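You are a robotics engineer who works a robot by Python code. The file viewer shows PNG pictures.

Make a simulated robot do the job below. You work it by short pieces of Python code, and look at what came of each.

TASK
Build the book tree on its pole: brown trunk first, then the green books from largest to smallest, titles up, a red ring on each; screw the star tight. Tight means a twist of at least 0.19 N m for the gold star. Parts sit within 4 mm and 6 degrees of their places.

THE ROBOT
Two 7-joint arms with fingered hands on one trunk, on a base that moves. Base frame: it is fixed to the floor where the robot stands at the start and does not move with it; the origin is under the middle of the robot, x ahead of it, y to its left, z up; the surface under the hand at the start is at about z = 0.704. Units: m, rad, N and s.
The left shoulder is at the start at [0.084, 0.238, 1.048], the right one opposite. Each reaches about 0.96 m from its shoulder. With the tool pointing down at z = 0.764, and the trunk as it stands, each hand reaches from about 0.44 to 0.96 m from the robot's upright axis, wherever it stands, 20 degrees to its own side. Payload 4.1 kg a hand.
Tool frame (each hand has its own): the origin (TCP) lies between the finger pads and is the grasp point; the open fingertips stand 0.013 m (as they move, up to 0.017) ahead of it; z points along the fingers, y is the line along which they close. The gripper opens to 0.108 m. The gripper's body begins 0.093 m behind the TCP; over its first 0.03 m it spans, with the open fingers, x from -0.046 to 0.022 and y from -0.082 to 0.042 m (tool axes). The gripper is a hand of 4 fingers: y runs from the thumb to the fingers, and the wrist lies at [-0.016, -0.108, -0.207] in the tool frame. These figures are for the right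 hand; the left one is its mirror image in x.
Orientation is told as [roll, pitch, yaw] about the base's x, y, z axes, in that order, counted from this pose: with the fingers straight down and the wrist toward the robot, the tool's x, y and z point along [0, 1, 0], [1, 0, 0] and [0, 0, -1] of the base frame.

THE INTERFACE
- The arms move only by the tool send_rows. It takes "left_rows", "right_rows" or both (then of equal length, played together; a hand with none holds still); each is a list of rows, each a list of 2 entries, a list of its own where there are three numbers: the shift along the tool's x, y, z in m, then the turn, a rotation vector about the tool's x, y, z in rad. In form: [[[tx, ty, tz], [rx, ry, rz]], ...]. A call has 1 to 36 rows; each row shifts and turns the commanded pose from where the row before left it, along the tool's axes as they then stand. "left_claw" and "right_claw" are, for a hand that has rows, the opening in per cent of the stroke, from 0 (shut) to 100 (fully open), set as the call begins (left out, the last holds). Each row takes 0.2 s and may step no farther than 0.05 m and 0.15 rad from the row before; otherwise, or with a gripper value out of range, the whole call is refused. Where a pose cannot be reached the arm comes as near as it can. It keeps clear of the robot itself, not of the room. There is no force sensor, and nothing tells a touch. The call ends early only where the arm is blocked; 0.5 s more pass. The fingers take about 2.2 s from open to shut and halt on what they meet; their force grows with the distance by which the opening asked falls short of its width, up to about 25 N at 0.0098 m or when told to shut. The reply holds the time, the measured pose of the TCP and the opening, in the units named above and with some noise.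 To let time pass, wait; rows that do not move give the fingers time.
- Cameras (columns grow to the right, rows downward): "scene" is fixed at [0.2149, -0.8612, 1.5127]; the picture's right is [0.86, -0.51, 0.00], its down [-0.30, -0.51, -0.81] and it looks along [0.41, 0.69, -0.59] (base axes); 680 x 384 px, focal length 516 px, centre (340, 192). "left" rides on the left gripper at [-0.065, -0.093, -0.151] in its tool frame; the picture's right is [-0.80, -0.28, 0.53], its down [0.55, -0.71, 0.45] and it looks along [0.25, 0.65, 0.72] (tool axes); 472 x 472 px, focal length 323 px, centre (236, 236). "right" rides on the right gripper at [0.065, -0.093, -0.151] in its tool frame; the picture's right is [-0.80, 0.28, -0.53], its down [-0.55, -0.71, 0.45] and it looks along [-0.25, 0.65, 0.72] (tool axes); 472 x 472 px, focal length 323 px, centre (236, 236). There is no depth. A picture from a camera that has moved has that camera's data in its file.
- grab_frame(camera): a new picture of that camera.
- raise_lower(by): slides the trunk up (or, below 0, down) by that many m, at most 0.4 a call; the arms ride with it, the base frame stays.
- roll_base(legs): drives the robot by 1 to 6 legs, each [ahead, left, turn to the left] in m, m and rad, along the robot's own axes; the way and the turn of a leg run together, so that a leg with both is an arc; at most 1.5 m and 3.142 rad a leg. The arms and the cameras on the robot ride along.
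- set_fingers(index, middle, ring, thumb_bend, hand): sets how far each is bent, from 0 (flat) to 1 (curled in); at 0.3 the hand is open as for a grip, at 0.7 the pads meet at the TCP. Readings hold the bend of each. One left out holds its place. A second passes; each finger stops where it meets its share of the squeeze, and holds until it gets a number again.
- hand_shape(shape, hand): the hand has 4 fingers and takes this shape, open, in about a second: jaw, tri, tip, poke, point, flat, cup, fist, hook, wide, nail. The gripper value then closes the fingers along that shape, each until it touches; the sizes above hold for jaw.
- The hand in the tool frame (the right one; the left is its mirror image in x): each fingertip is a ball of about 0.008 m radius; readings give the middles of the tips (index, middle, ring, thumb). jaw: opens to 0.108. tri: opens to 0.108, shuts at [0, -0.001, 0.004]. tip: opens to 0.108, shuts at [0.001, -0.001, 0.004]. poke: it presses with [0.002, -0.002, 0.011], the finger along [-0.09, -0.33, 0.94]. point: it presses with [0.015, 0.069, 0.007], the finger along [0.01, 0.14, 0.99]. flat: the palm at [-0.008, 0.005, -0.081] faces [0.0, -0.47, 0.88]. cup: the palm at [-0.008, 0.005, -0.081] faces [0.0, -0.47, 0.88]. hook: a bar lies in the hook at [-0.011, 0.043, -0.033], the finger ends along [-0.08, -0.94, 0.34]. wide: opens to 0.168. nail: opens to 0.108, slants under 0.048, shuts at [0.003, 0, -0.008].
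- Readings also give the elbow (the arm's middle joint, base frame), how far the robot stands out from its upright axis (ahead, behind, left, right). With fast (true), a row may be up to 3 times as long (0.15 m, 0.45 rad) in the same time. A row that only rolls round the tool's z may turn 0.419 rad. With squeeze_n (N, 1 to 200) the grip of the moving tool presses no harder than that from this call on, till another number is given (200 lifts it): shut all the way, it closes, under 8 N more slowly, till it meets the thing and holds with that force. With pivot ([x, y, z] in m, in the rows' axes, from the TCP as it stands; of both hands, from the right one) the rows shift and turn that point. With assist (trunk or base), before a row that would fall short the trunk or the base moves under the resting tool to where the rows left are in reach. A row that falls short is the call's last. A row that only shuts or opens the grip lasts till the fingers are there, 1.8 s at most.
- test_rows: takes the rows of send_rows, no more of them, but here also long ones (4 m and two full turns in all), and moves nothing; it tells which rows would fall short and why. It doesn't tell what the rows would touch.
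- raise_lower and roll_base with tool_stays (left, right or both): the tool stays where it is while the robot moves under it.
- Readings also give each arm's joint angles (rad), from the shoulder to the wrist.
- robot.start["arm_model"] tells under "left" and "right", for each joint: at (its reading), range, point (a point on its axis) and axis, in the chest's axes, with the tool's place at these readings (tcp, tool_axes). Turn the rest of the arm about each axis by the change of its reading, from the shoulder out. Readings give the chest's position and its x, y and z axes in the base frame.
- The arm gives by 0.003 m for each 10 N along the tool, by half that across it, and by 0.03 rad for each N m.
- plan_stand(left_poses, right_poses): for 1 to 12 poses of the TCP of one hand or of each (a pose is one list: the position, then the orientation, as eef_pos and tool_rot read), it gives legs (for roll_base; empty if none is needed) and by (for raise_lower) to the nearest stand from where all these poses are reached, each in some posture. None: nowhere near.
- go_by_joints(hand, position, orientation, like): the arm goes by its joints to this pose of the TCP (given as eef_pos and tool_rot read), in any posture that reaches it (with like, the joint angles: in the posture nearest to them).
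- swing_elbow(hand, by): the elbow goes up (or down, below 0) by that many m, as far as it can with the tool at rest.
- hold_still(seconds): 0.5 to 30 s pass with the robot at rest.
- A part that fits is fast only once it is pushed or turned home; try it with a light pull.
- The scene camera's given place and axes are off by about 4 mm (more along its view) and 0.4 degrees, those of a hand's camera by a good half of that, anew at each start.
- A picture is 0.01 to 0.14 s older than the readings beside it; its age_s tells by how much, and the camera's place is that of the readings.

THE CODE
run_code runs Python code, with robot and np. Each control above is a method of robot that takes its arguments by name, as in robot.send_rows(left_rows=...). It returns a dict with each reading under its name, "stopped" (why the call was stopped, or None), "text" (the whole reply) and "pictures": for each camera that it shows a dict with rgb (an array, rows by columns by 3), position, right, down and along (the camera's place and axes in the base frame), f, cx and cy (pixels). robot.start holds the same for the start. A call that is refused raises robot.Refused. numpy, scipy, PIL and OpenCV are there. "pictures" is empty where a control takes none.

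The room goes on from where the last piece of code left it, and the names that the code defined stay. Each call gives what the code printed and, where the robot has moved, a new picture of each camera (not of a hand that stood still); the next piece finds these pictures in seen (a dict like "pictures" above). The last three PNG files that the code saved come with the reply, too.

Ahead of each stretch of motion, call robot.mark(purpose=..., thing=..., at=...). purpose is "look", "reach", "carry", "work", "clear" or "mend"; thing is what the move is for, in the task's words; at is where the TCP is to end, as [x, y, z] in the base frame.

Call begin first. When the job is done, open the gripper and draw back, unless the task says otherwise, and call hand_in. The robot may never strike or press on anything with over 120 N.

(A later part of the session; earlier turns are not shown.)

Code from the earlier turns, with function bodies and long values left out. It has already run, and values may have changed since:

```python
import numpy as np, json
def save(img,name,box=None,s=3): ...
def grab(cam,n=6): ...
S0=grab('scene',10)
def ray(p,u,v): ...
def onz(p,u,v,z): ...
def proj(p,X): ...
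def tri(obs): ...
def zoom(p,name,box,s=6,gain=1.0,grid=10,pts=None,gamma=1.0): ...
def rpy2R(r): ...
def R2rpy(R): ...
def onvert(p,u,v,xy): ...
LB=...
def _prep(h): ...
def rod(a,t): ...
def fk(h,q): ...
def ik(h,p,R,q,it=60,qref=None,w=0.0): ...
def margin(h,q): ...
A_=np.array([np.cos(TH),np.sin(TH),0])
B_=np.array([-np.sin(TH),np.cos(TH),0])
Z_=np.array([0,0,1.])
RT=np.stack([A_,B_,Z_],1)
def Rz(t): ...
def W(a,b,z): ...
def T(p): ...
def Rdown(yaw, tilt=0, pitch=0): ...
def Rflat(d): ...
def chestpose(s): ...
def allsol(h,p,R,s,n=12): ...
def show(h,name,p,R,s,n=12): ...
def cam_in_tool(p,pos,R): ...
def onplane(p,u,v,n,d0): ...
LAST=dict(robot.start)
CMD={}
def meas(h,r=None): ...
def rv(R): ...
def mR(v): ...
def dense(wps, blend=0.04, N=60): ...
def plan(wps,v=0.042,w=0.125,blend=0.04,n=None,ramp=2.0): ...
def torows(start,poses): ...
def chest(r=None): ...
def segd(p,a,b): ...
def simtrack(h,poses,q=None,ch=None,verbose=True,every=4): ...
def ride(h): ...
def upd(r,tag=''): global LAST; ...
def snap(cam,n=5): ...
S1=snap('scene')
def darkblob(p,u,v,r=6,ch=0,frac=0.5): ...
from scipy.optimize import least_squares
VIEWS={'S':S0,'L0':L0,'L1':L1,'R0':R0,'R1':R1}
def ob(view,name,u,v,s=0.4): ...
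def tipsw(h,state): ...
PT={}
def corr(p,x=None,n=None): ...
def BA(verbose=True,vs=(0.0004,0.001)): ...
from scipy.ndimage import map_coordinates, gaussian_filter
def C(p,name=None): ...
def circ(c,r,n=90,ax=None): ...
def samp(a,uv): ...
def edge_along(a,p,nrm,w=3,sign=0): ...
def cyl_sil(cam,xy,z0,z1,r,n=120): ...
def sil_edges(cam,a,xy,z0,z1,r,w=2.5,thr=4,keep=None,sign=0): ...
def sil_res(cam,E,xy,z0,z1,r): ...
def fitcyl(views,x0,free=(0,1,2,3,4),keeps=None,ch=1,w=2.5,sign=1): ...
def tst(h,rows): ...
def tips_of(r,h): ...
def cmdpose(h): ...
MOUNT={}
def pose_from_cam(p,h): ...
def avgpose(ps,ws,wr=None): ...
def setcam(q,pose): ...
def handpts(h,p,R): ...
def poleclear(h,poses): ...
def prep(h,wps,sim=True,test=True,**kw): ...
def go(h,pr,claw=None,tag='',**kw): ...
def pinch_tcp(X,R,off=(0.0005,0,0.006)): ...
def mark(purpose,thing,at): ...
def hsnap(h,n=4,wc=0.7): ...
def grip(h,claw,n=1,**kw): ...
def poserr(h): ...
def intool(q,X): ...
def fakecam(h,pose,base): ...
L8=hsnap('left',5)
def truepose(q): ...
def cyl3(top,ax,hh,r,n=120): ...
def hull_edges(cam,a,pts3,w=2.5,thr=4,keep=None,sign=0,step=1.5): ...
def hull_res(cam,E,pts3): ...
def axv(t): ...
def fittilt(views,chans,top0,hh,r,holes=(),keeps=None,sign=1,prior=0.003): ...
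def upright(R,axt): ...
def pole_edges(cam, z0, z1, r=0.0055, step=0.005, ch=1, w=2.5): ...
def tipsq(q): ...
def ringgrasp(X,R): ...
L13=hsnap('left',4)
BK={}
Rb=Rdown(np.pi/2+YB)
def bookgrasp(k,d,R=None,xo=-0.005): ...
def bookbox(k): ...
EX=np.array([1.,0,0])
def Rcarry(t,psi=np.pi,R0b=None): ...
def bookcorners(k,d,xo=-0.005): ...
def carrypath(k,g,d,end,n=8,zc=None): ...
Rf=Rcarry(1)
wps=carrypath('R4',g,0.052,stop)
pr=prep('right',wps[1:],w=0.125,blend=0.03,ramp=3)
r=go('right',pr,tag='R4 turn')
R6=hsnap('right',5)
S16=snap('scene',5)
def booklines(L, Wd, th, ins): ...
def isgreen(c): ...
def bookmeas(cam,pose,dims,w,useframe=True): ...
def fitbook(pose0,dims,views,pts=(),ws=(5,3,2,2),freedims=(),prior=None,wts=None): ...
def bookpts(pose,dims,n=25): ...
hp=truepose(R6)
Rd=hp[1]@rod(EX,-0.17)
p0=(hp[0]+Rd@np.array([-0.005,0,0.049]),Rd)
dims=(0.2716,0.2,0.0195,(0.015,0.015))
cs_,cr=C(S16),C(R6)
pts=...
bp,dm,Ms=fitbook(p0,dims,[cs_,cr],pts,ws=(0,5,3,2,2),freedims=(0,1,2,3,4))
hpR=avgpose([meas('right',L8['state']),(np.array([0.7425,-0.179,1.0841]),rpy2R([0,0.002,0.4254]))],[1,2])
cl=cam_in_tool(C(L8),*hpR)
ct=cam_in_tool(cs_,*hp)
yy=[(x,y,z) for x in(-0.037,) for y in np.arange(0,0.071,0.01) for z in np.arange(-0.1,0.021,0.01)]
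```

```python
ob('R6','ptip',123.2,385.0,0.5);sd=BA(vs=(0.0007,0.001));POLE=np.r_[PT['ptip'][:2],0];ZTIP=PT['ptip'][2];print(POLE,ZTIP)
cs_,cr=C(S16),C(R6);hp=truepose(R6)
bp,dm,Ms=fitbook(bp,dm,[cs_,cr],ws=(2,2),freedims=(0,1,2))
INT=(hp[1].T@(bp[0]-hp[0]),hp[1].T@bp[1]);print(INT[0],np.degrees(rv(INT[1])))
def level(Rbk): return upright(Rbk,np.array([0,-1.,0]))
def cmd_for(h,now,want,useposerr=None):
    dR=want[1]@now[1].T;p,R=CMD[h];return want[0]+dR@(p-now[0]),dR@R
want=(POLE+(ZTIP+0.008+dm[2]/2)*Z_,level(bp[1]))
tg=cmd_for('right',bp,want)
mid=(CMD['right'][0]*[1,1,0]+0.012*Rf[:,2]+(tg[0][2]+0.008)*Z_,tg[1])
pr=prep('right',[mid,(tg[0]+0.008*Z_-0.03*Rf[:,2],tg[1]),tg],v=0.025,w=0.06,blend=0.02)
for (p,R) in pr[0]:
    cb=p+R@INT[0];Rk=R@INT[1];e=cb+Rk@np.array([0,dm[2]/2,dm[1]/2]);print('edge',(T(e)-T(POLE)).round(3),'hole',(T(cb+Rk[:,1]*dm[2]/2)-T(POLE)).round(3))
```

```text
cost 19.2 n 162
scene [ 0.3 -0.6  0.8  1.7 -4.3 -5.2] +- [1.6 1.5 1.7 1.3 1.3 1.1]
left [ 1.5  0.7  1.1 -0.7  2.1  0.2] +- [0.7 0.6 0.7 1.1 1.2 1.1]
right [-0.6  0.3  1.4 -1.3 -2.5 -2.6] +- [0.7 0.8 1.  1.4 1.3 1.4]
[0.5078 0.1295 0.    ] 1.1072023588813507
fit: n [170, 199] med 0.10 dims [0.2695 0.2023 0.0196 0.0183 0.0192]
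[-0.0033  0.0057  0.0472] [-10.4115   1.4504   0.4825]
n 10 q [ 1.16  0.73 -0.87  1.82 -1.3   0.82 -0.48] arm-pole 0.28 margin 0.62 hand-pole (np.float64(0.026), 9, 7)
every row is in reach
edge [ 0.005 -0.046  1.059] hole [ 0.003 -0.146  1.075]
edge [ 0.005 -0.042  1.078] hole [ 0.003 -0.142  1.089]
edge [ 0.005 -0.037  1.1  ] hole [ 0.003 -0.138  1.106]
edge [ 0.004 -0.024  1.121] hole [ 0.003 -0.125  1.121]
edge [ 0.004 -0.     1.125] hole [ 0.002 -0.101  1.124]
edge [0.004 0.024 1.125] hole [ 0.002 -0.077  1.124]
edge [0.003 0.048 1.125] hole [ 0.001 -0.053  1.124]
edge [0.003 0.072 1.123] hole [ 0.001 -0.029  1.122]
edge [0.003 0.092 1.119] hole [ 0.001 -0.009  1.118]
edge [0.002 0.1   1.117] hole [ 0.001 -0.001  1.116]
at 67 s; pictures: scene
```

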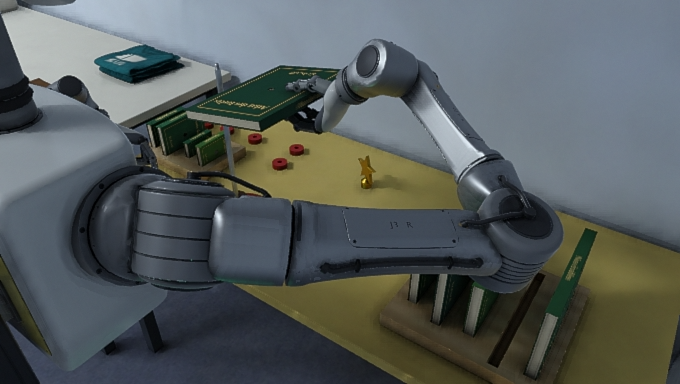

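```python
r=go('right',pr,tag='R4 over')
def bookcheck(h,INT,dm,name='b',ws=(4,2,2),scene=True,show=True,n=4):
    q=hsnap(h,n);s_=snap('scene',n);hp=q['pose'];p0=(hp[0]+hp[1]@INT[0],hp[1]@INT[1])
    bp,_,Ms=fitbook(p0,dm,[C(s_),C(q)] if scene else [C(q)],ws=ws)
    INT=(hp[1].T@(bp[0]-hp[0]),hp[1].T@bp[1]);ax=-bp[1][:,1];bot=bp[0]-ax*dm[2]/2
    print('bottom hole - pole (table axes) mm',((T(bot)-T(POLE))[:2]*1000).round(1),'z %.4f'%bot[2],'tilt deg',np.degrees(T(ax)[:2]).round(1),'in tool',INT[0],np.degrees(rv(INT[1])).round(1))
    if show:
        u=proj(C(s_),bp[0]);x0=int(max(0,u[0]-85));y0=int(max(0,u[1]-50))
        zoom(s_,name+'.png',(x0,y0,x0+190,y0+120),6,1.6,gamma=0.7,grid=20,pts=proj(C(s_),bookpts(bp,dm,12)))
    return bp,INT,q,s_
bp,INT,R7,S17=bookcheck('right',INT,dm)
print(pole_edges(C(R7),0.78,1.0,r=0.006,step=0.02,w=3.5))
```

```text
t 70.7 err [ 0.1  0.4 -0.4] [-4.  3.  3.] gap 0.0123 q [1.143, 0.719, -0.853, 1.831, -1.325, 0.829, -0.463] elb [ 0.42 -0.67  1.07] chest z 1.1431 ["right joints allow a turn about the tool's z of: [4.363, -4.189]"]
right cam-cmd [ 0.1 -1.6 -0.1] [-0.7  3.9  0.3] eef-cmd [ 0.1  0.4 -0.4] [-3.6  2.8  3.2]
fit: n [228, 140] med 0.19 dims [0.2695 0.2023 0.0196 0.0183 0.0192]
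bottom hole - pole (table axes) mm [ 0.1 -1.8] z 1.1146 tilt deg [0.1 0.4] in tool [-0.0038  0.0063  0.0466] [-11.4   1.3   0.4]
[[ 0.78    0.0006  0.0119 -0.7367 -0.6763]
 [ 0.8     0.0008  0.0124 -0.7367 -0.6763]
 [ 0.82    0.0007  0.0122 -0.7367 -0.6763]
 [ 0.84    0.001   0.0125 -0.7367 -0.6763]
 [ 0.86    0.0008  0.0119 -0.7367 -0.6763]
 [ 0.88    0.0009  0.0117 -0.7367 -0.6763]
 [ 0.9     0.0006  0.0118 -0.7367 -0.6763]
 [ 0.92    0.0007  0.0119 -0.7367 -0.6763]
 [ 0.94    0.0007  0.0118 -0.7367 -0.6763]
 [ 0.96    0.0009  0.0123 -0.7367 -0.6763]
 [ 0.98   -0.0007  0.0149 -0.7367 -0.6763]]
at 71 s; pictures: scene, right, b.png
```

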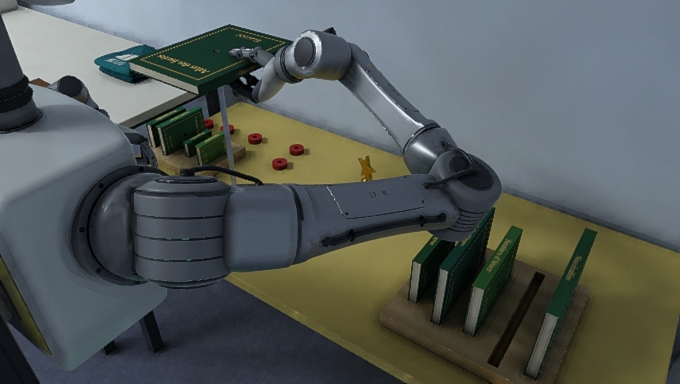

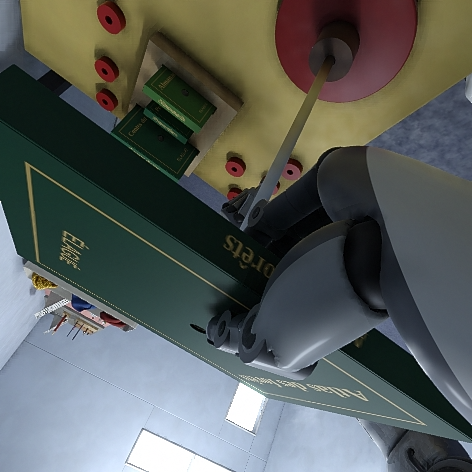

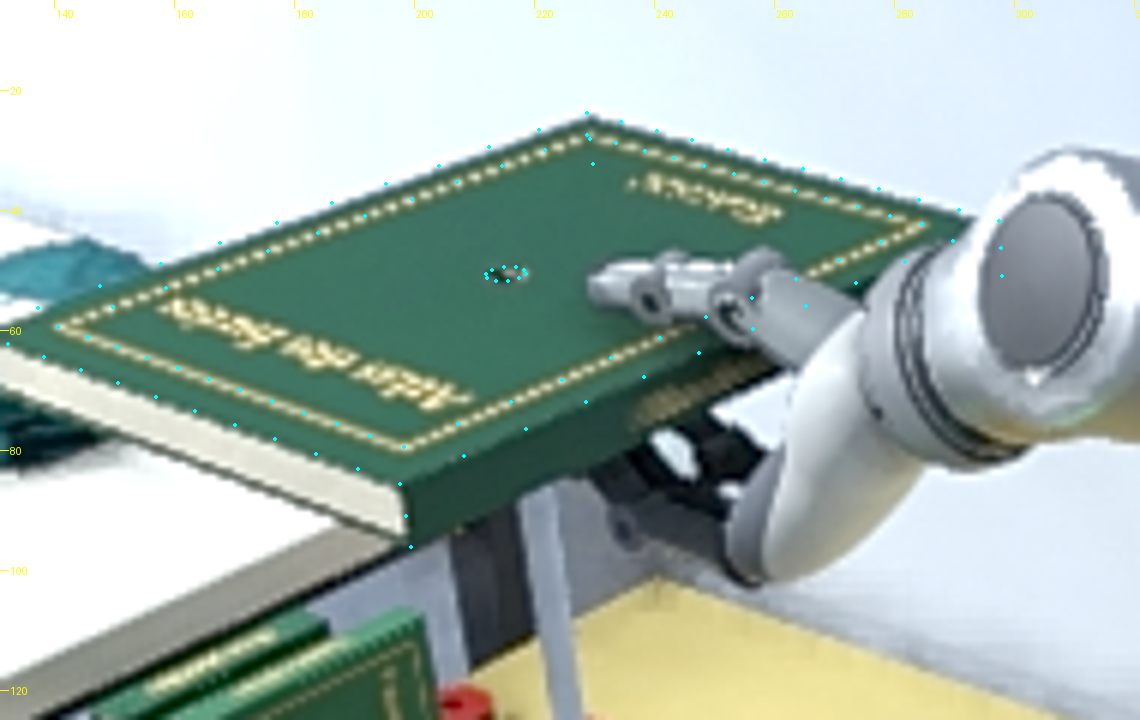

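```python
want=(np.r_[POLE[:2],bp[0][2]]-0.0005*A_,level(bp[1]))
tg=cmd_for('right',bp,want)
pr=prep('right',[(tg[0]-0.003*Z_,tg[1]),(tg[0]-0.05*Z_,tg[1])],v=0.008,blend=0.002,sim=False,test=False)
r=go('right',pr,tag='R4 thread')
bp,INT,R8,S18=bookcheck('right',INT,dm,n=3)
```

```text
t 72.8 err [ 0.   0.1 -1.2] [-3.  1.  4.] gap 0.0124 q [1.068, 0.709, -0.909, 1.831, -1.354, 0.766, -0.539] elb [ 0.42 -0.67  1.04] chest z 1.1427 ["right joints allow a turn about the tool's z of: [4.538, -4.014]"]
right cam-cmd [ 1.4 -2.5 -1.6] [-4.9 -0.1  1.3] eef-cmd [ 0.   0.1 -1.2] [-3.4  0.5  3.9]
fit: n [237, 137] med 0.22 dims [0.2695 0.2023 0.0196 0.0183 0.0192]
bottom hole - pole (table axes) mm [-0.5 -0.9] z 1.0635 tilt deg [-0.1  0.5] in tool [-0.004   0.0065  0.0463] [-11.7   1.3   0.4]
at 73 s; pictures: scene, right, b.png
```

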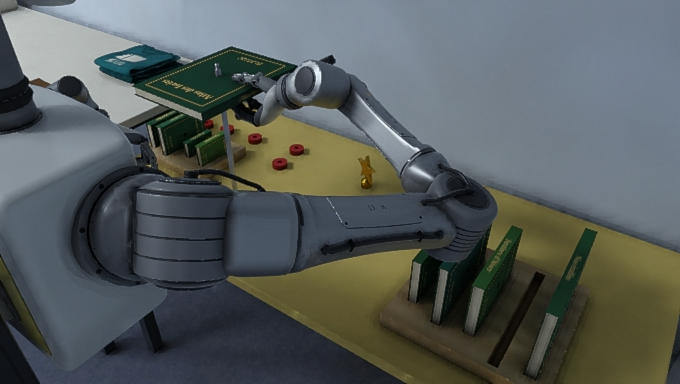

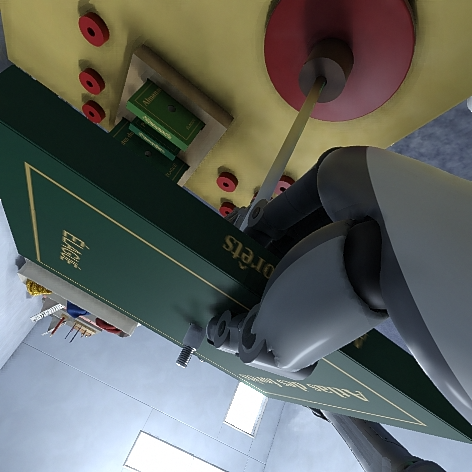

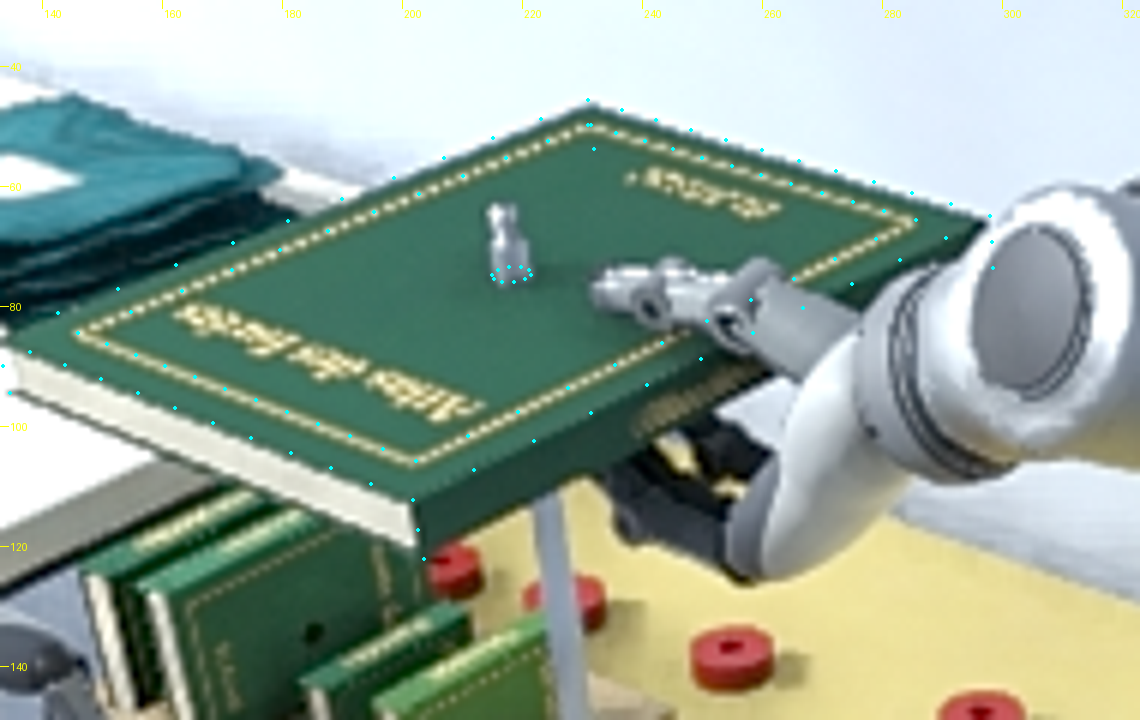

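```python
LEFTOVER={'R5','R2','R3','R1','L3','L4','L1','L2'}
cS=C(S0)
for k,c in LB.items():
    b1=onz(cS,*c[4],0.733);b2=onz(cS,*c[5],0.733);zt=(onvert(cS,*c[0],b1[:2])[2]+onvert(cS,*c[1],b2[:2])[2])/2
    P4=np.array([T(onz(cS,*c[j],zt)) for j in range(4)]);ctr=P4.mean(0)
    BK[k]=dict(c=ctr,L=P4[2:,0].mean()-P4[:2,0].mean(),th=0.019,top=zt,W=zt-0.712);print(k,ctr,BK[k]['L'])
def boxes():
    bx={'table':([0.365,-1.04,0.66],[1.0,0.37,0.7024]),'rrack':([0.43,-0.89,0.70],[0.745,-0.54,0.733]),'lrack':([0.56,0.095,0.70],[0.745,0.36,0.733]),'wall':([0,-1.3,0],[1.2,-1.11,2]),'back':([1.02,-1.2,0],[1.3,1,2]),'table2':([-0.6,0.52,0.7],[1.0,1.3,0.80])}
    for k in LEFTOVER:
        b=BK[k];bx[k]=([b['c'][0]-b['L']/2,b['c'][1]-0.011,0.71],[b['c'][0]+b['L']/2,b['c'][1]+0.011,b['top']])
    return bx
def armclear(h,poses,q=None):
    c,Rc=chest();q=np.array(LAST[h+'_joint angles'] if q is None else q);best={}
    for i,(p,R) in enumerate(poses):
        q,e=ik(h,Rc.T@(p-c),Rc.T@R,q,30);_,_,Ps,As=fk(h,q);Pw=c+Ps@Rc.T;Aw=As@Rc.T
        fa=Pw[4]+((Pw[5]-Pw[4])@Aw[4])*Aw[4];u=(Pw[5]-fa)/np.linalg.norm(Pw[5]-fa)
        sph=[('elbow',Pw[3],0.095)]+[('fore',Pw[4]+t*(fa-Pw[4]),0.055) for t in np.linspace(0,1,6)]+[('wrist',Pw[5],0.06),('wrist',Pw[5]+0.03*u,0.055),('cam',p+R@MOUNT[h][0],0.03)]
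        for nm,x,r_ in sph:
            x=T(x)
            for k,(lo,hi) in boxes().items():
                d=np.linalg.norm(x-np.clip(x,lo,hi))-r_
                if d<best.get(k,(0.08,))[0]:best[k]=(round(d,3),nm,i)
    print('near:',best)
dz=0.780-(bp[0][2]-dm[2]/2)
pr=prep('right',[(CMD['right'][0]+dz*Z_+0.0005*B_,CMD['right'][1])],v=0.024,ramp=3,sim='v')
armclear('right',pr[0]+[(pr[0][-1][0]-0.09*B_,pr[0][-1][1])])
```

```text
L1 [0.6493 0.1292 0.7924] 0.10105970987290636
L2 [0.6518 0.1913 0.7794] 0.08890628942152723
L3 [0.6525 0.2553 0.8225] 0.15001790597531595
L4 [0.6515 0.3159 0.8073] 0.12621515197145583
0 tcp [ 0.52 -0.14  1.07] [ 1.06  0.7  -0.91  1.82 -1.35  0.76 -0.56] e0.000 elb [ 0.41 -0.67  1.03] wr [ 0.5  -0.36  1.13] pole 0.27
4 tcp [ 0.52 -0.14  0.99] [ 0.93  0.66 -0.96  1.77 -1.38  0.71 -0.7 ] e0.000 elb [ 0.39 -0.67  0.98] wr [ 0.5  -0.36  1.05] pole 0.27
8 tcp [ 0.52 -0.14  0.9 ] [ 0.78  0.6  -1.    1.67 -1.38  0.67 -0.92] e0.000 elb [ 0.36 -0.66  0.93] wr [ 0.5  -0.36  0.96] pole 0.27
12 tcp [ 0.52 -0.14  0.81] [ 0.65  0.52 -1.01  1.51 -1.33  0.67 -1.19] e0.000 elb [ 0.32 -0.64  0.88] wr [ 0.5  -0.36  0.87] pole 0.27
14 tcp [ 0.52 -0.14  0.79] [ 0.62  0.49 -1.01  1.46 -1.31  0.67 -1.25] e0.000 elb [ 0.32 -0.63  0.87] wr [ 0.5  -0.36  0.85] pole 0.27
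n 15 q [ 0.62  0.49 -1.01  1.46 -1.31  0.67 -1.25] arm-pole 0.27 margin 0.70 hand-pole (np.float64(0.023), 6, 7)
every row is in reach
near: {'R2': (np.float64(0.026), 'fore', 15), 'R3': (np.float64(0.059), 'elbow', 7), 'R1': (np.float64(-0.0), 'fore', 15), 'rrack': (np.float64(0.021), 'fore', 15), 'table': (np.float64(0.038), 'fore', 15)}
at 73 s; pictures: scene
```

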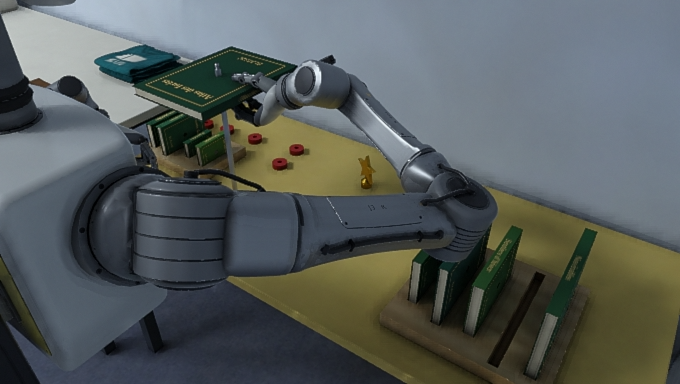

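```python
def aboutpole(pose,ang,dz=0):
    p,R=pose;c=np.r_[POLE[:2],0];return c+Rz(ang)@(p-c)+dz*Z_,Rz(ang)@R
for ang in(0,-0.2,-0.35,-0.5):
    base=(CMD['right'][0]+0.0005*B_,CMD['right'][1])
    wps=[aboutpole(base,ang*min(1,t*1.2),dz*t) for t in np.linspace(0.125,1,8)]
    ps=plan([CMD['right']]+wps,v=0.024,ramp=3,blend=0.004);q,_,m=simtrack('right',ps,verbose=False)
    zdir=ps[-1][1][:,2]*[1,1,0];zdir/=np.linalg.norm(zdir)
    print(ang,q.round(2),m.round(2));armclear('right',ps[-1:],q);armclear('right',[(ps[-1][0]-0.08*zdir,ps[-1][1])],q)
```

```text
0 [ 0.62  0.49 -1.01  1.46 -1.31  0.67 -1.25] 0.7
near: {'table': (np.float64(0.04), 'fore', 0), 'R2': (np.float64(0.053), 'fore', 0), 'rrack': (np.float64(0.038), 'fore', 0), 'R1': (np.float64(0.036), 'fore', 0)}
near: {'table': (np.float64(0.038), 'fore', 0), 'rrack': (np.float64(0.024), 'fore', 0), 'R2': (np.float64(0.03), 'fore', 0), 'R1': (np.float64(0.003), 'fore', 0)}
-0.2 [ 0.65  0.57 -1.14  1.62 -1.57  0.38 -0.83] 0.68
near: {'R2': (np.float64(0.05), 'fore', 0), 'rrack': (np.float64(0.053), 'fore', 0), 'R1': (np.float64(0.043), 'fore', 0), 'table': (np.float64(0.053), 'fore', 0)}
near: {'R2': (np.float64(0.05), 'fore', 0), 'rrack': (np.float64(0.034), 'fore', 0), 'R1': (np.float64(0.038), 'fore', 0), 'table': (np.float64(0.045), 'fore', 0)}
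-0.35 [ 0.64  0.57 -1.1   1.74 -2.17  0.39 -0.18] 0.63
near: {'R2': (np.float64(0.06), 'fore', 0), 'rrack': (np.float64(0.071), 'fore', 0), 'R1': (np.float64(0.056), 'fore', 0)}
near: {'R2': (np.float64(0.053), 'fore', 0), 'R1': (np.float64(0.052), 'fore', 0), 'rrack': (np.float64(0.071), 'fore', 0)}
-0.5 [ 0.49  0.49 -0.95  1.86 -2.55  0.57  0.09] 0.3
near: {'table': (np.float64(0.071), 'elbow', 0), 'rrack': (np.float64(0.074), 'fore', 0)}
near: {}
at 73 s; pictures: none, as the robot has not moved
```

```python
ang=-0.28
wps=[aboutpole(base,ang*min(1,t*1.25),dz*t) for t in np.linspace(1/16,1,16)]
pr=prep('right',wps,v=0.02,ramp=3,blend=0.004)
mark('carry','largest green book',wps[-1][0])
r=go('right',pr,tag='R4 down')
bp,INT,R9,S19=bookcheck('right',INT,dm,n=3,scene=False)
L14=hsnap('left',3)
zoom(L14,'a.png',(150,20,420,250),4,1.8,gamma=0.7,grid=20,pts=proj(C(L14),bookpts(bp,dm,12)))
```

```text
n 17 q [ 0.71  0.6  -1.2   1.68 -1.88  0.3  -0.42] arm-pole 0.27 margin 0.65 hand-pole (np.float64(0.023), 1, 7)
every row is in reach
t 77.4 err [-0.3  0.6 -0.6] [-2.  5. -6.] gap 0.0129 q [0.7, 0.599, -1.196, 1.686, -1.908, 0.3, -0.41] elb [ 0.33 -0.67  0.9 ] chest z 1.1417 ["right joints allow a turn about the tool's z of: [0.0, -3.491]"]
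right cam-cmd [ 1.1 -2.5 -0.4] [-2.   4.5 -3.6] eef-cmd [-0.3  0.6 -0.6] [-2.4  4.7 -5.8]
fit: n [184] med 0.06 dims [0.2695 0.2023 0.0196 0.0183 0.0192]
bottom hole - pole (table axes) mm [-0.5  0.5] z 0.7800 tilt deg [1.6 0.5] in tool [-0.0043  0.0073  0.0466] [-12.3   1.    1.8]
left cam-cmd [1.9 1.1 0.3] [-4.1 -0.2 -1.6] eef-cmd [-0.1  0.1  1.9] [-1.7  1.4 -4.1]
at 77 s; pictures: scene, right, b.png, a.png
```

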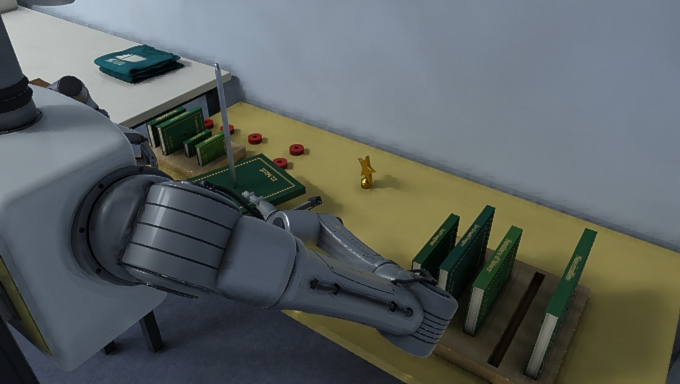

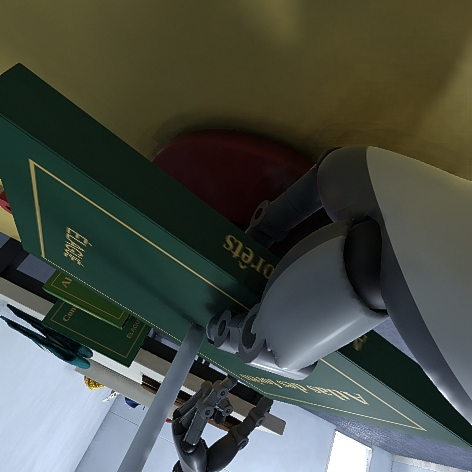

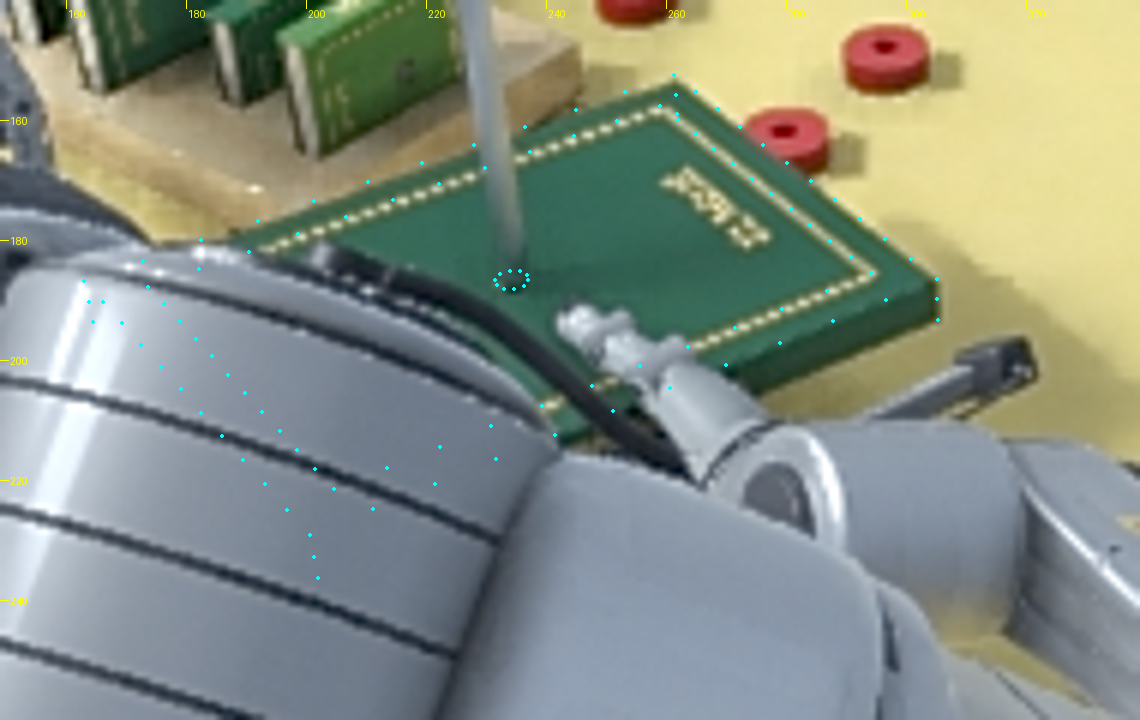

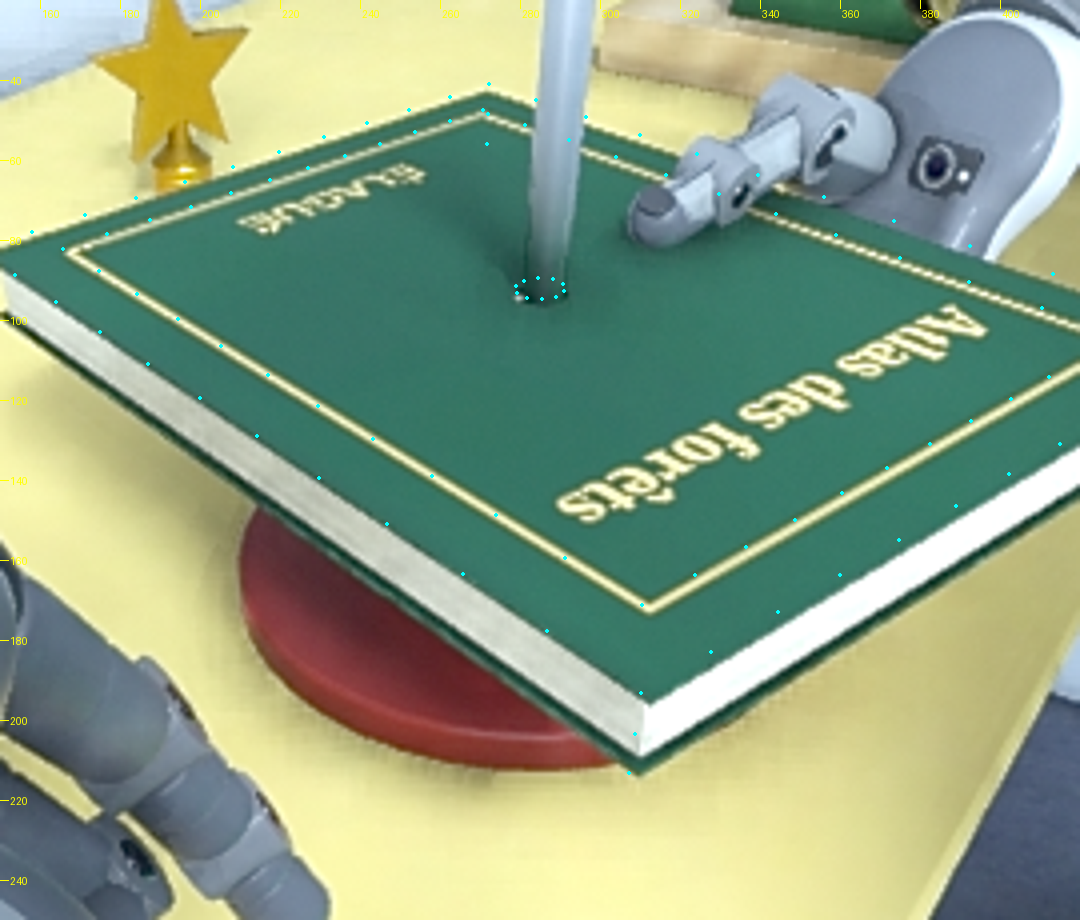

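```python
zdir=CMD['right'][1][:,2]*[1,1,0];zdir/=np.linalg.norm(zdir)
mark('clear','largest green book',CMD['right'][0]-0.085*zdir)
r=grip('right',31);print(r['right_fingertips'])
L15=hsnap('left',3);S20=snap('scene',3)
def stackfit(bp,dm,views,ws=(6,3,2),**kw):
    b,d_,_=fitbook(bp,dm,views,ws=ws,**kw);ax=-b[1][:,1]
    print('centre - pole mm',((T(b[0])-T(POLE))[:2]*1000).round(1),'bottom %.4f top %.4f'%(b[0][2]-d_[2]/2,b[0][2]+d_[2]/2),'tilt',np.degrees(T(ax)[:2]).round(1));return b
b4=stackfit((bp[0]-0.007*Z_,bp[1]),dm,[C(L15),C(S20)])
tb={n:T(PT[n]) for n in PT};print({n:tb[n].round(4) for n in('R5fl','R5fr')})
BK['R5']['c'][1]=(tb['R5fl'][1]+tb['R5fr'][1])/2-0.001;BK['R5']['top']=0.8933;BK['R5']['W']=0.8933-0.710
def blendR(Ra,Rb_,t):
    # yaw and pitch run together, the long edge stays level
    def dec(R):
        x=R[:,0];yaw=np.arctan2(x[1],x[0]);M=Rz(-yaw)@R;return yaw,np.arctan2(M[2,1],M[1,1]),M
    ya,pa,Ma=dec(Ra);yb,pb_,Mb=dec(Rb_)
    return ya,pa,Ma,yb,pb_,Mb
def turnpath(Ra,Rb_,dyaw_hint,ts):
    ya,pa,Ma,yb,pb_,Mb=blendR(Ra,Rb_,0);dy=(yb-ya-dyaw_hint+np.pi)%(2*np.pi)-np.pi+dyaw_hint;w=rv(Mb@Ma.T)
    return [Rz(ya+dy*t)@mR(w*t)@Ma for t in ts]
def to_rack(h,hov,back=0.085,drop=0.004,pre=None,zc=0.97,hint=-2.9,R1=None):
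    p,R=CMD[h];zd=R[:,2]*[1,1,0];zd/=np.linalg.norm(zd);R1=Rb if R1 is None else R1
    out=pre or [(p-0.025*zd,R),(p-back*zd-drop*Z_,R)]
    p1=out[-1][0]-0.02*zd;p1[2]=max(p1[2]+0.03,zc-0.06)
    ts=np.linspace(0,1,9)[1:];Rs=turnpath(R,R1,hint,0.08+0.92*ts)
    wps=out+[(p1,turnpath(R,R1,hint,[0.08])[0])]
    for t,Rt in zip(ts,Rs):
        q=p1+(hov-p1)*t;q[2]+=max(0,zc-(p1[2]+hov[2])/2)*np.sin(np.pi*t)**0.8 if t<1 else 0
        wps.append((q,Rt))
    return wps
g=bookgrasp('R5',0.048)
wps=to_rack('right',g+0.075*Z_,zc=0.99)
pr=prep('right',wps,sim='v',w=0.14,blend=0.016,ramp=2.5,test=False);armclear('right',pr[0])
print(tst('right',pr[1])['text'] if len(pr[1])<=36 else len(pr[1]))
```

```text
t 79.1 err [ 0.2 -0.7  2.9] [-5.  2. -2.] gap 0.0378 q [0.7, 0.599, -1.187, 1.693, -1.918, 0.314, -0.398] elb [ 0.34 -0.66  0.9 ] chest z 1.1434 ["right joints allow a turn about the tool's z of: [0.0, -3.491]"]
[[0.0083, 0.0262, 0.0038], [-0.0105, 0.0265, 0.005], [-0.0272, 0.0245, 0.0009], [-0.0016, -0.0263, 0.0028]]
left cam-cmd [1.6 0.9 0.3] [-3.9 -0.6 -1.5] eef-cmd [-0.3 -0.   2. ] [-1.7  1.4 -4.1]
fit: n [255, 171] med 0.20 dims [0.2695 0.2023 0.0196 0.0183 0.0192]
centre - pole mm [-0.6 -1.1] bottom 0.7707 top 0.7903 tilt [0.3 0.8]
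{'R5fl': array([ 0.7115, -0.8215,  0.8933]), 'R5fr': array([ 0.7119, -0.8427,  0.8931])}
0 tcp [ 0.5  -0.15  0.79] [ 0.71  0.63 -1.22  1.69 -1.85  0.28 -0.45] e0.000 elb [ 0.33 -0.67  0.91] wr [ 0.43 -0.36  0.85] pole 0.28
4 tcp [ 0.48 -0.23  0.87] [ 0.58  0.81 -0.89  2.11 -2.19  0.66  0.01] e0.000 elb [ 0.29 -0.74  0.93] wr [ 0.38 -0.42  0.95] pole 0.36
8 tcp [ 0.49 -0.31  0.96] [ 0.73  0.82 -0.62  2.4  -2.26  1.4   0.6 ] e0.000 elb [ 0.33 -0.74  0.97] wr [ 0.34 -0.43  1.09] pole 0.38
12 tcp [ 0.51 -0.41  0.98] [ 0.93  0.92 -0.58  2.33 -2.03  1.78  1.  ] e0.000 elb [ 0.36 -0.75  1.05] wr [ 0.37 -0.44  1.16] pole 0.38
16 tcp [ 0.53 -0.52  0.99] [ 1.02  1.1  -0.65  2.07 -1.76  1.84  1.23] e0.000 elb [ 0.34 -0.79  1.11] wr [ 0.44 -0.49  1.21] pole 0.41
20 tcp [ 0.55 -0.62  0.98] [ 1.02  1.26 -0.74  1.71 -1.52  1.81  1.29] e0.000 elb [ 0.3  -0.82  1.14] wr [ 0.54 -0.6   1.22] pole 0.52
24 tcp [ 0.56 -0.73  0.96] [ 0.96  1.33 -0.8   1.26 -1.28  1.77  1.27] e0.000 elb [ 0.28 -0.83  1.14] wr [ 0.6  -0.76  1.19] pole 0.68
28 tcp [ 0.58 -0.83  0.92] [ 0.92  1.27 -0.85  0.72 -1.06  1.77  1.19] e0.000 elb [ 0.29 -0.83  1.12] wr [ 0.6  -0.93  1.13] pole 0.77
29 tcp [ 0.58 -0.83  0.92] [ 0.92  1.26 -0.86  0.66 -1.04  1.78  1.17] e0.000 elb [ 0.29 -0.82  1.11] wr [ 0.6  -0.94  1.13] pole 0.77
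n 30 q [ 0.92  1.26 -0.86  0.66 -1.04  1.78  1.17] arm-pole 0.28 margin 0.10 hand-pole (np.float64(0.036), 0, 7)
near: {'R2': (np.float64(0.037), 'fore', 1), 'R3': (np.float64(0.073), 'elbow', 0), 'R1': (np.float64(0.036), 'fore', 1), 'rrack': (np.float64(0.054), 'fore', 2), 'table': (np.float64(0.061), 'fore', 2), 'wall': (np.float64(0.065), 'fore', 29)}
every row is in reach
right fingertips at the last pose, as now bent (base frame): [[0.854, -0.5, 0.915], [0.872, -0.492, 0.915], [0.888, -0.485, 0.919], [0.886, -0.542, 0.916]]
at 79 s; pictures: scene, right
```

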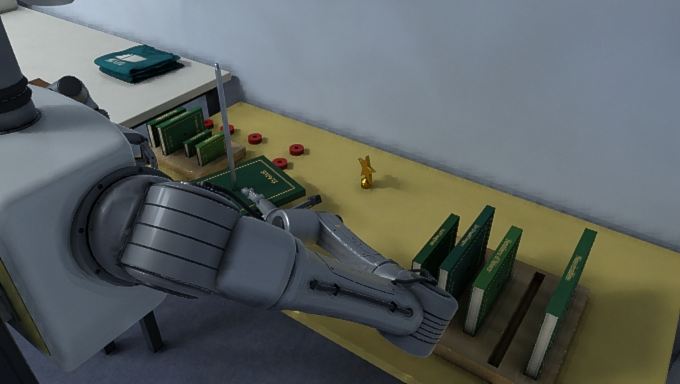

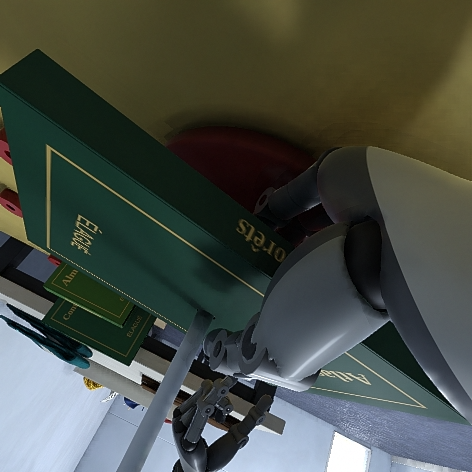

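```python
def to_rack(h,hov,back=0.085,drop=0.0,pre=None,zc=0.97,hint=-2.9,R1=None,bulge=0.06):
    p,R=CMD[h];zd=R[:,2]*[1,1,0];zd/=np.linalg.norm(zd);R1=Rb if R1 is None else R1
    out=pre or [(p-0.025*zd,R),(p-back*zd-drop*Z_,R)]
    p1=out[-1][0]-0.02*zd;p1[2]=max(p1[2]+0.03,zc-0.10)
    ts=np.linspace(0,1,9)[1:];Rs=turnpath(R,R1,hint,0.05+0.95*ts)
    wps=out+[(p1,turnpath(R,R1,hint,[0.05])[0])]
    for t,Rt in zip(ts,Rs):
        q=p1+(hov-p1)*t+bulge*np.sin(np.pi*t)*A_;q[2]+=max(0,zc-(p1[2]+hov[2])/2)*max(0,np.sin(np.pi*t))**0.8
        wps.append((q,Rt))
    return wps
wps=to_rack('right',g+0.073*Z_,zc=0.99)
pr=prep('right',wps,sim='v',w=0.135,blend=0.016,ramp=3);armclear('right',pr[0])
```

```text
0 tcp [ 0.5  -0.15  0.79] [ 0.71  0.63 -1.22  1.69 -1.85  0.28 -0.45] e0.000 elb [ 0.33 -0.67  0.91] wr [ 0.43 -0.36  0.85] pole 0.28
4 tcp [ 0.48 -0.23  0.86] [ 0.6   0.85 -0.95  2.08 -2.13  0.57 -0.05] e0.000 elb [ 0.29 -0.75  0.94] wr [ 0.38 -0.43  0.94] pole 0.36
8 tcp [ 0.52 -0.32  0.94] [ 0.7   0.89 -0.65  2.31 -2.25  1.25  0.51] e0.000 elb [ 0.31 -0.76  0.98] wr [ 0.37 -0.44  1.07] pole 0.38
12 tcp [ 0.56 -0.42  0.97] [ 0.91  0.96 -0.61  2.19 -2.06  1.64  0.85] e0.000 elb [ 0.35 -0.76  1.05] wr [ 0.41 -0.45  1.15] pole 0.38
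16 tcp [ 0.59 -0.52  0.99] [ 1.06  1.07 -0.69  1.9  -1.82  1.79  1.06] e0.000 elb [ 0.35 -0.77  1.11] wr [ 0.5  -0.49  1.2 ] pole 0.41
20 tcp [ 0.6  -0.62  0.99] [ 1.11  1.17 -0.79  1.55 -1.6   1.83  1.17] e0.000 elb [ 0.33 -0.79  1.14] wr [ 0.58 -0.59  1.22] pole 0.51
24 tcp [ 0.6  -0.72  0.97] [ 1.06  1.25 -0.85  1.18 -1.36  1.8   1.21] e0.000 elb [ 0.31 -0.81  1.14] wr [ 0.63 -0.74  1.2 ] pole 0.66
28 tcp [ 0.59 -0.81  0.93] [ 0.94  1.27 -0.86  0.77 -1.1   1.77  1.19] e0.000 elb [ 0.29 -0.82  1.12] wr [ 0.61 -0.91  1.14] pole 0.77
30 tcp [ 0.58 -0.83  0.92] [ 0.92  1.26 -0.88  0.66 -1.03  1.77  1.17] e0.000 elb [ 0.29 -0.82  1.11] wr [ 0.6  -0.94  1.13] pole 0.77
n 31 q [ 0.92  1.26 -0.88  0.66 -1.03  1.77  1.17] arm-pole 0.28 margin 0.18 hand-pole (np.float64(0.034), 0, 7)
every row is in reach
near: {'R2': (np.float64(0.036), 'fore', 2), 'R3': (np.float64(0.072), 'elbow', 0), 'R1': (np.float64(0.036), 'fore', 2), 'rrack': (np.float64(0.056), 'fore', 2), 'table': (np.float64(0.06), 'fore', 2), 'wall': (np.float64(0.065), 'fore', 30)}
at 79 s; pictures: scene
```

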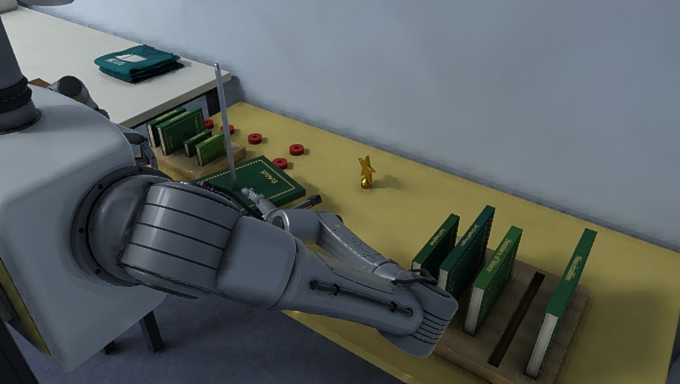

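```python
def prepm(h,segs,sim=True,test=True,clear=True):
    poses=[];cur=CMD[h]
    for wps,kw in segs:
        ps=plan([cur]+wps,**kw);poses+=ps;cur=ps[-1]
    rows=torows(CMD[h],poses)
    if sim:
        q,w,m=simtrack(h,poses,verbose=(sim=='v'));print('n',len(rows),'q',q.round(2),'arm-pole %.2f margin %.2f'%(w,m),'hand-pole',poleclear(h,poses))
    if clear:armclear(h,poses)
    if test:
        tx=tst(h,rows)['text'].split('\n')[0];print(tx);assert tx.startswith('every row'),tx
    return poses,rows
pr=prepm('right',[(wps[:2],dict(v=0.024,ramp=1.5,blend=0.004)),(wps[2:],dict(w=0.135,blend=0.03,ramp=2))])
mark('reach','second largest green book',g)
r=go('right',pr,tag='to R5')
R10=hsnap('right',3);L16=hsnap('left',3)
b4=stackfit(b4,dm,[C(L16)],ws=(3,2))
zoom(R10,'a.png',(60,150,420,472),3,2.2,gamma=0.7,grid=20,pts=proj(C(R10),np.vstack([bookbox('R5'),tipsq(R10)])))
zoom(L16,'b.png',(100,200,400,472),3.5,1.8,gamma=0.7,grid=20,pts=proj(C(L16),np.vstack([circ(PT['r%d'%i],0.0218,30) for i in (1,2,3)])))
```

```text
n 33 q [ 0.92  1.26 -0.87  0.66 -1.04  1.77  1.17] arm-pole 0.28 margin 0.18 hand-pole (np.float64(0.033), 0, 7)
near: {'R2': (np.float64(0.033), 'fore', 5), 'R3': (np.float64(0.072), 'elbow', 0), 'R1': (np.float64(0.036), 'fore', 5), 'rrack': (np.float64(0.047), 'fore', 4), 'table': (np.float64(0.055), 'fore', 4), 'wall': (np.float64(0.065), 'fore', 32)}
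every row is in reach
t 86.8 err [-0.4 -1.1 -2.5] [-1. -0.  1.] gap 0.0337 q [0.88, 1.253, -0.789, 0.677, -1.082, 1.777, 1.178] elb [ 0.29 -0.83  1.11] chest z 1.1448 ["right joints allow a turn about the tool's z of: [1.396, -0.524]"]
right cam-cmd [-0.3 -2.3 -1. ] [ 1.2 -0.   1.3] eef-cmd [-0.4 -1.1 -2.5] [-0.9 -0.4  1.2]
left cam-cmd [ 1.8 -0.5  1.6] [-2.2  0.3 -0.4] eef-cmd [ 0.3 -1.   1.7] [-1.7  1.4 -4.1]
fit: n [271] med 0.27 dims [0.2695 0.2023 0.0196 0.0183 0.0192]
centre - pole mm [-0.1 -4. ] bottom 0.7689 top 0.7885 tilt [-0.3  0.1]
at 87 s; pictures: scene, right, a.png, b.png
```

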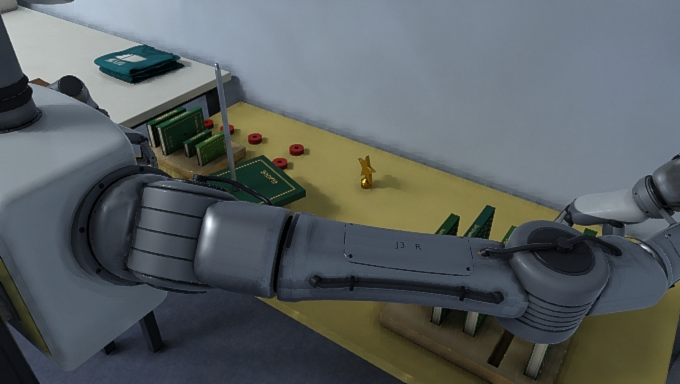

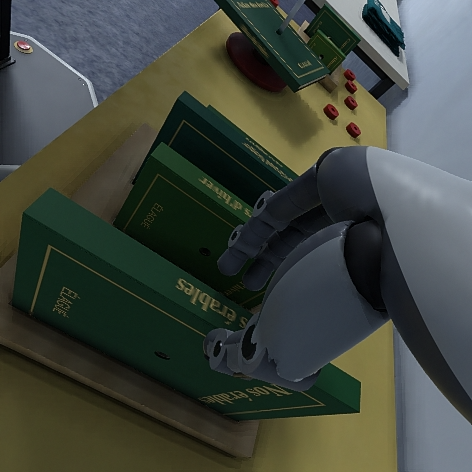

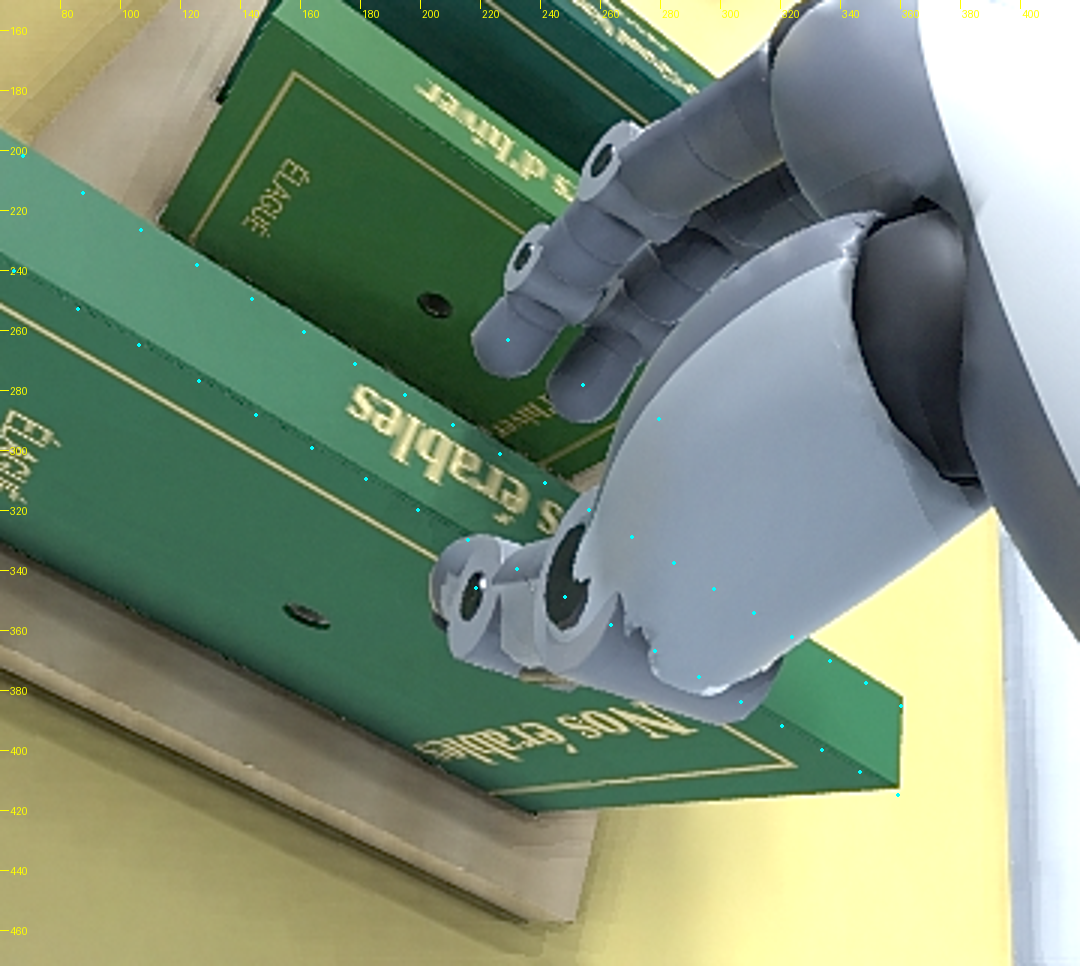

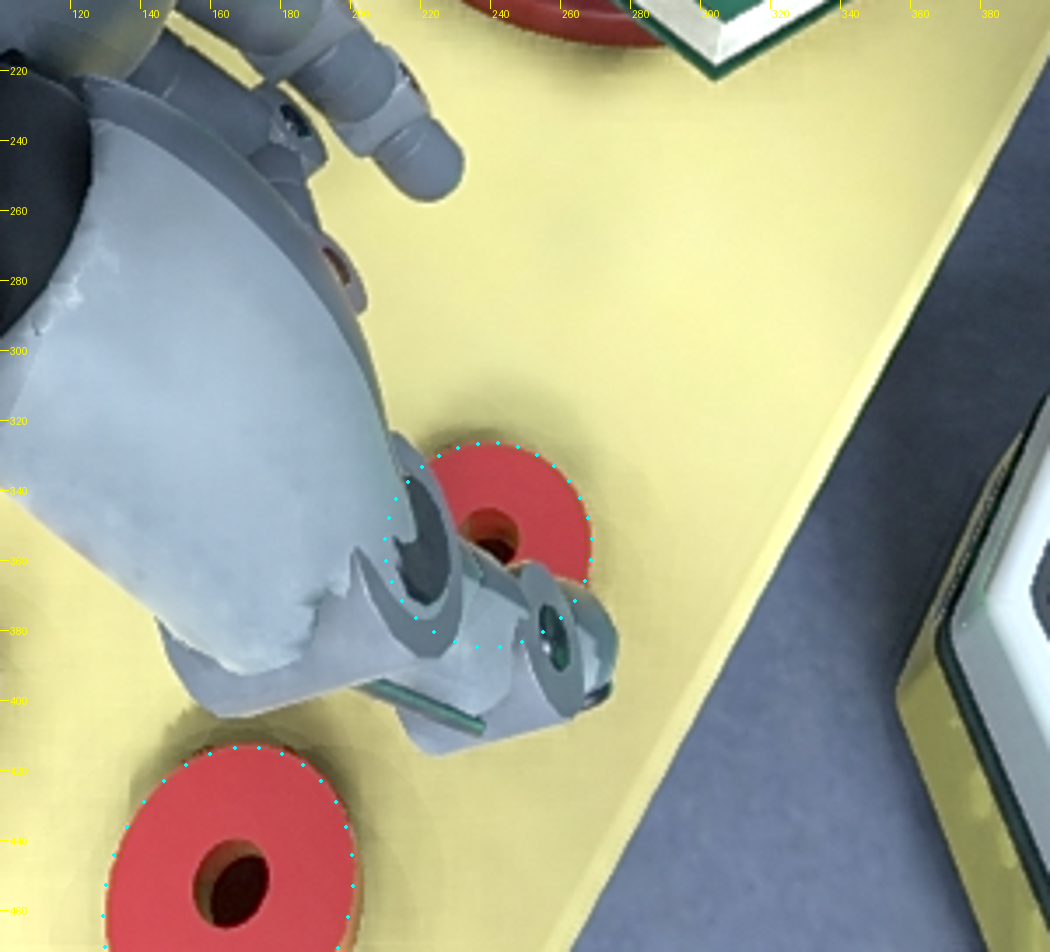

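```python
def shift_between(a,b,box):
    A=a['rgbf'].mean(2).astype(np.float32);B=b['rgbf'].mean(2).astype(np.float32)
    x0,y0,x1,y1=box;yy,xx=np.mgrid[y0:y1,x0:x1];uv=np.stack([xx+0.5,yy+0.5],-1).reshape(-1,2);ref=samp(gaussian_filter(A,0.7),uv);Bs=gaussian_filter(B,0.7)
    so=least_squares(lambda s:(samp(Bs,uv+s[:2])*(1+s[2])-ref),[0,0,0],loss='soft_l1',f_scale=3,diff_step=None,x_scale=[1,1,0.05]);return so.x.round(2)
def polecheck(views,zr=None):
    A=[];b=[]
    for c,(z0,z1) in zip(views,zr):
        e=pole_edges(c,z0,z1,r=0.006,step=0.006,w=3.5 if c['cam']!='scene' else 2.2)
        if len(e)==0:print(c['cam'],'none');continue
        e=e[np.abs(e[:,2]-0.012)<0.002]
        if len(e)<3:print(c['cam'],'few');continue
        m=np.median(e[:,1]);print(c['cam'],'n',len(e),'lateral %.1f mm (sd %.1f) along'%(m*1000,e[:,1].std()*1000),T(np.r_[e[0,3:5],0])[:2].round(2));A.append(e[0,3:5]);b.append(m)
    if len(A)>1:
        x=np.linalg.lstsq(np.array(A),np.array(b),rcond=0.1)[0];print('pole shift (table axes) mm',(T(np.r_[x,0])[:2]*1000).round(1));return x
S21=snap('scene',6)
print(shift_between(S1,S21,(212,60,223,72)))
polecheck([C(S1),C(L13)],[(0.85,1.08),(0.80,0.9)])
polecheck([C(S21),C(L16),C(R10)],[(0.85,1.08),(0.80,0.9),(0.8,0.9)])
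print(shift_between(L13,L16,(215,170,260,205)),shift_between(L13,L16,(55,100,135,150)),shift_between(L13,L16,(280,10,300,60)))
b4=stackfit(b4,dm,[C(L16),C(S21),C(R10)],ws=(3,2))
```

```text
[ 0.    0.   -0.01]
scene n 33 lateral -0.5 mm (sd 0.8) along [-0.76  0.65]
left n 17 lateral -0.2 mm (sd 0.4) along [0.88 0.47]
pole shift (table axes) mm [ 0.2 -0.6]
scene n 31 lateral -0.5 mm (sd 0.5) along [-0.76  0.65]
left n 14 lateral -0.6 mm (sd 0.7) along [0.88 0.47]
right n 10 lateral 0.2 mm (sd 0.3) along [-1. -0.]
pole shift (table axes) mm [-0.2 -1. ]
[0.   0.   0.16] [-0.26  0.27  0.01] [0.   0.   0.02]
fit: n [264, 148, 141] med 0.23 dims [0.2695 0.2023 0.0196 0.0183 0.0192]
centre - pole mm [-1.5 -1.2] bottom 0.7707 top 0.7903 tilt [-0.1 -0.2]
at 87 s; pictures: none, as the robot has not moved
```

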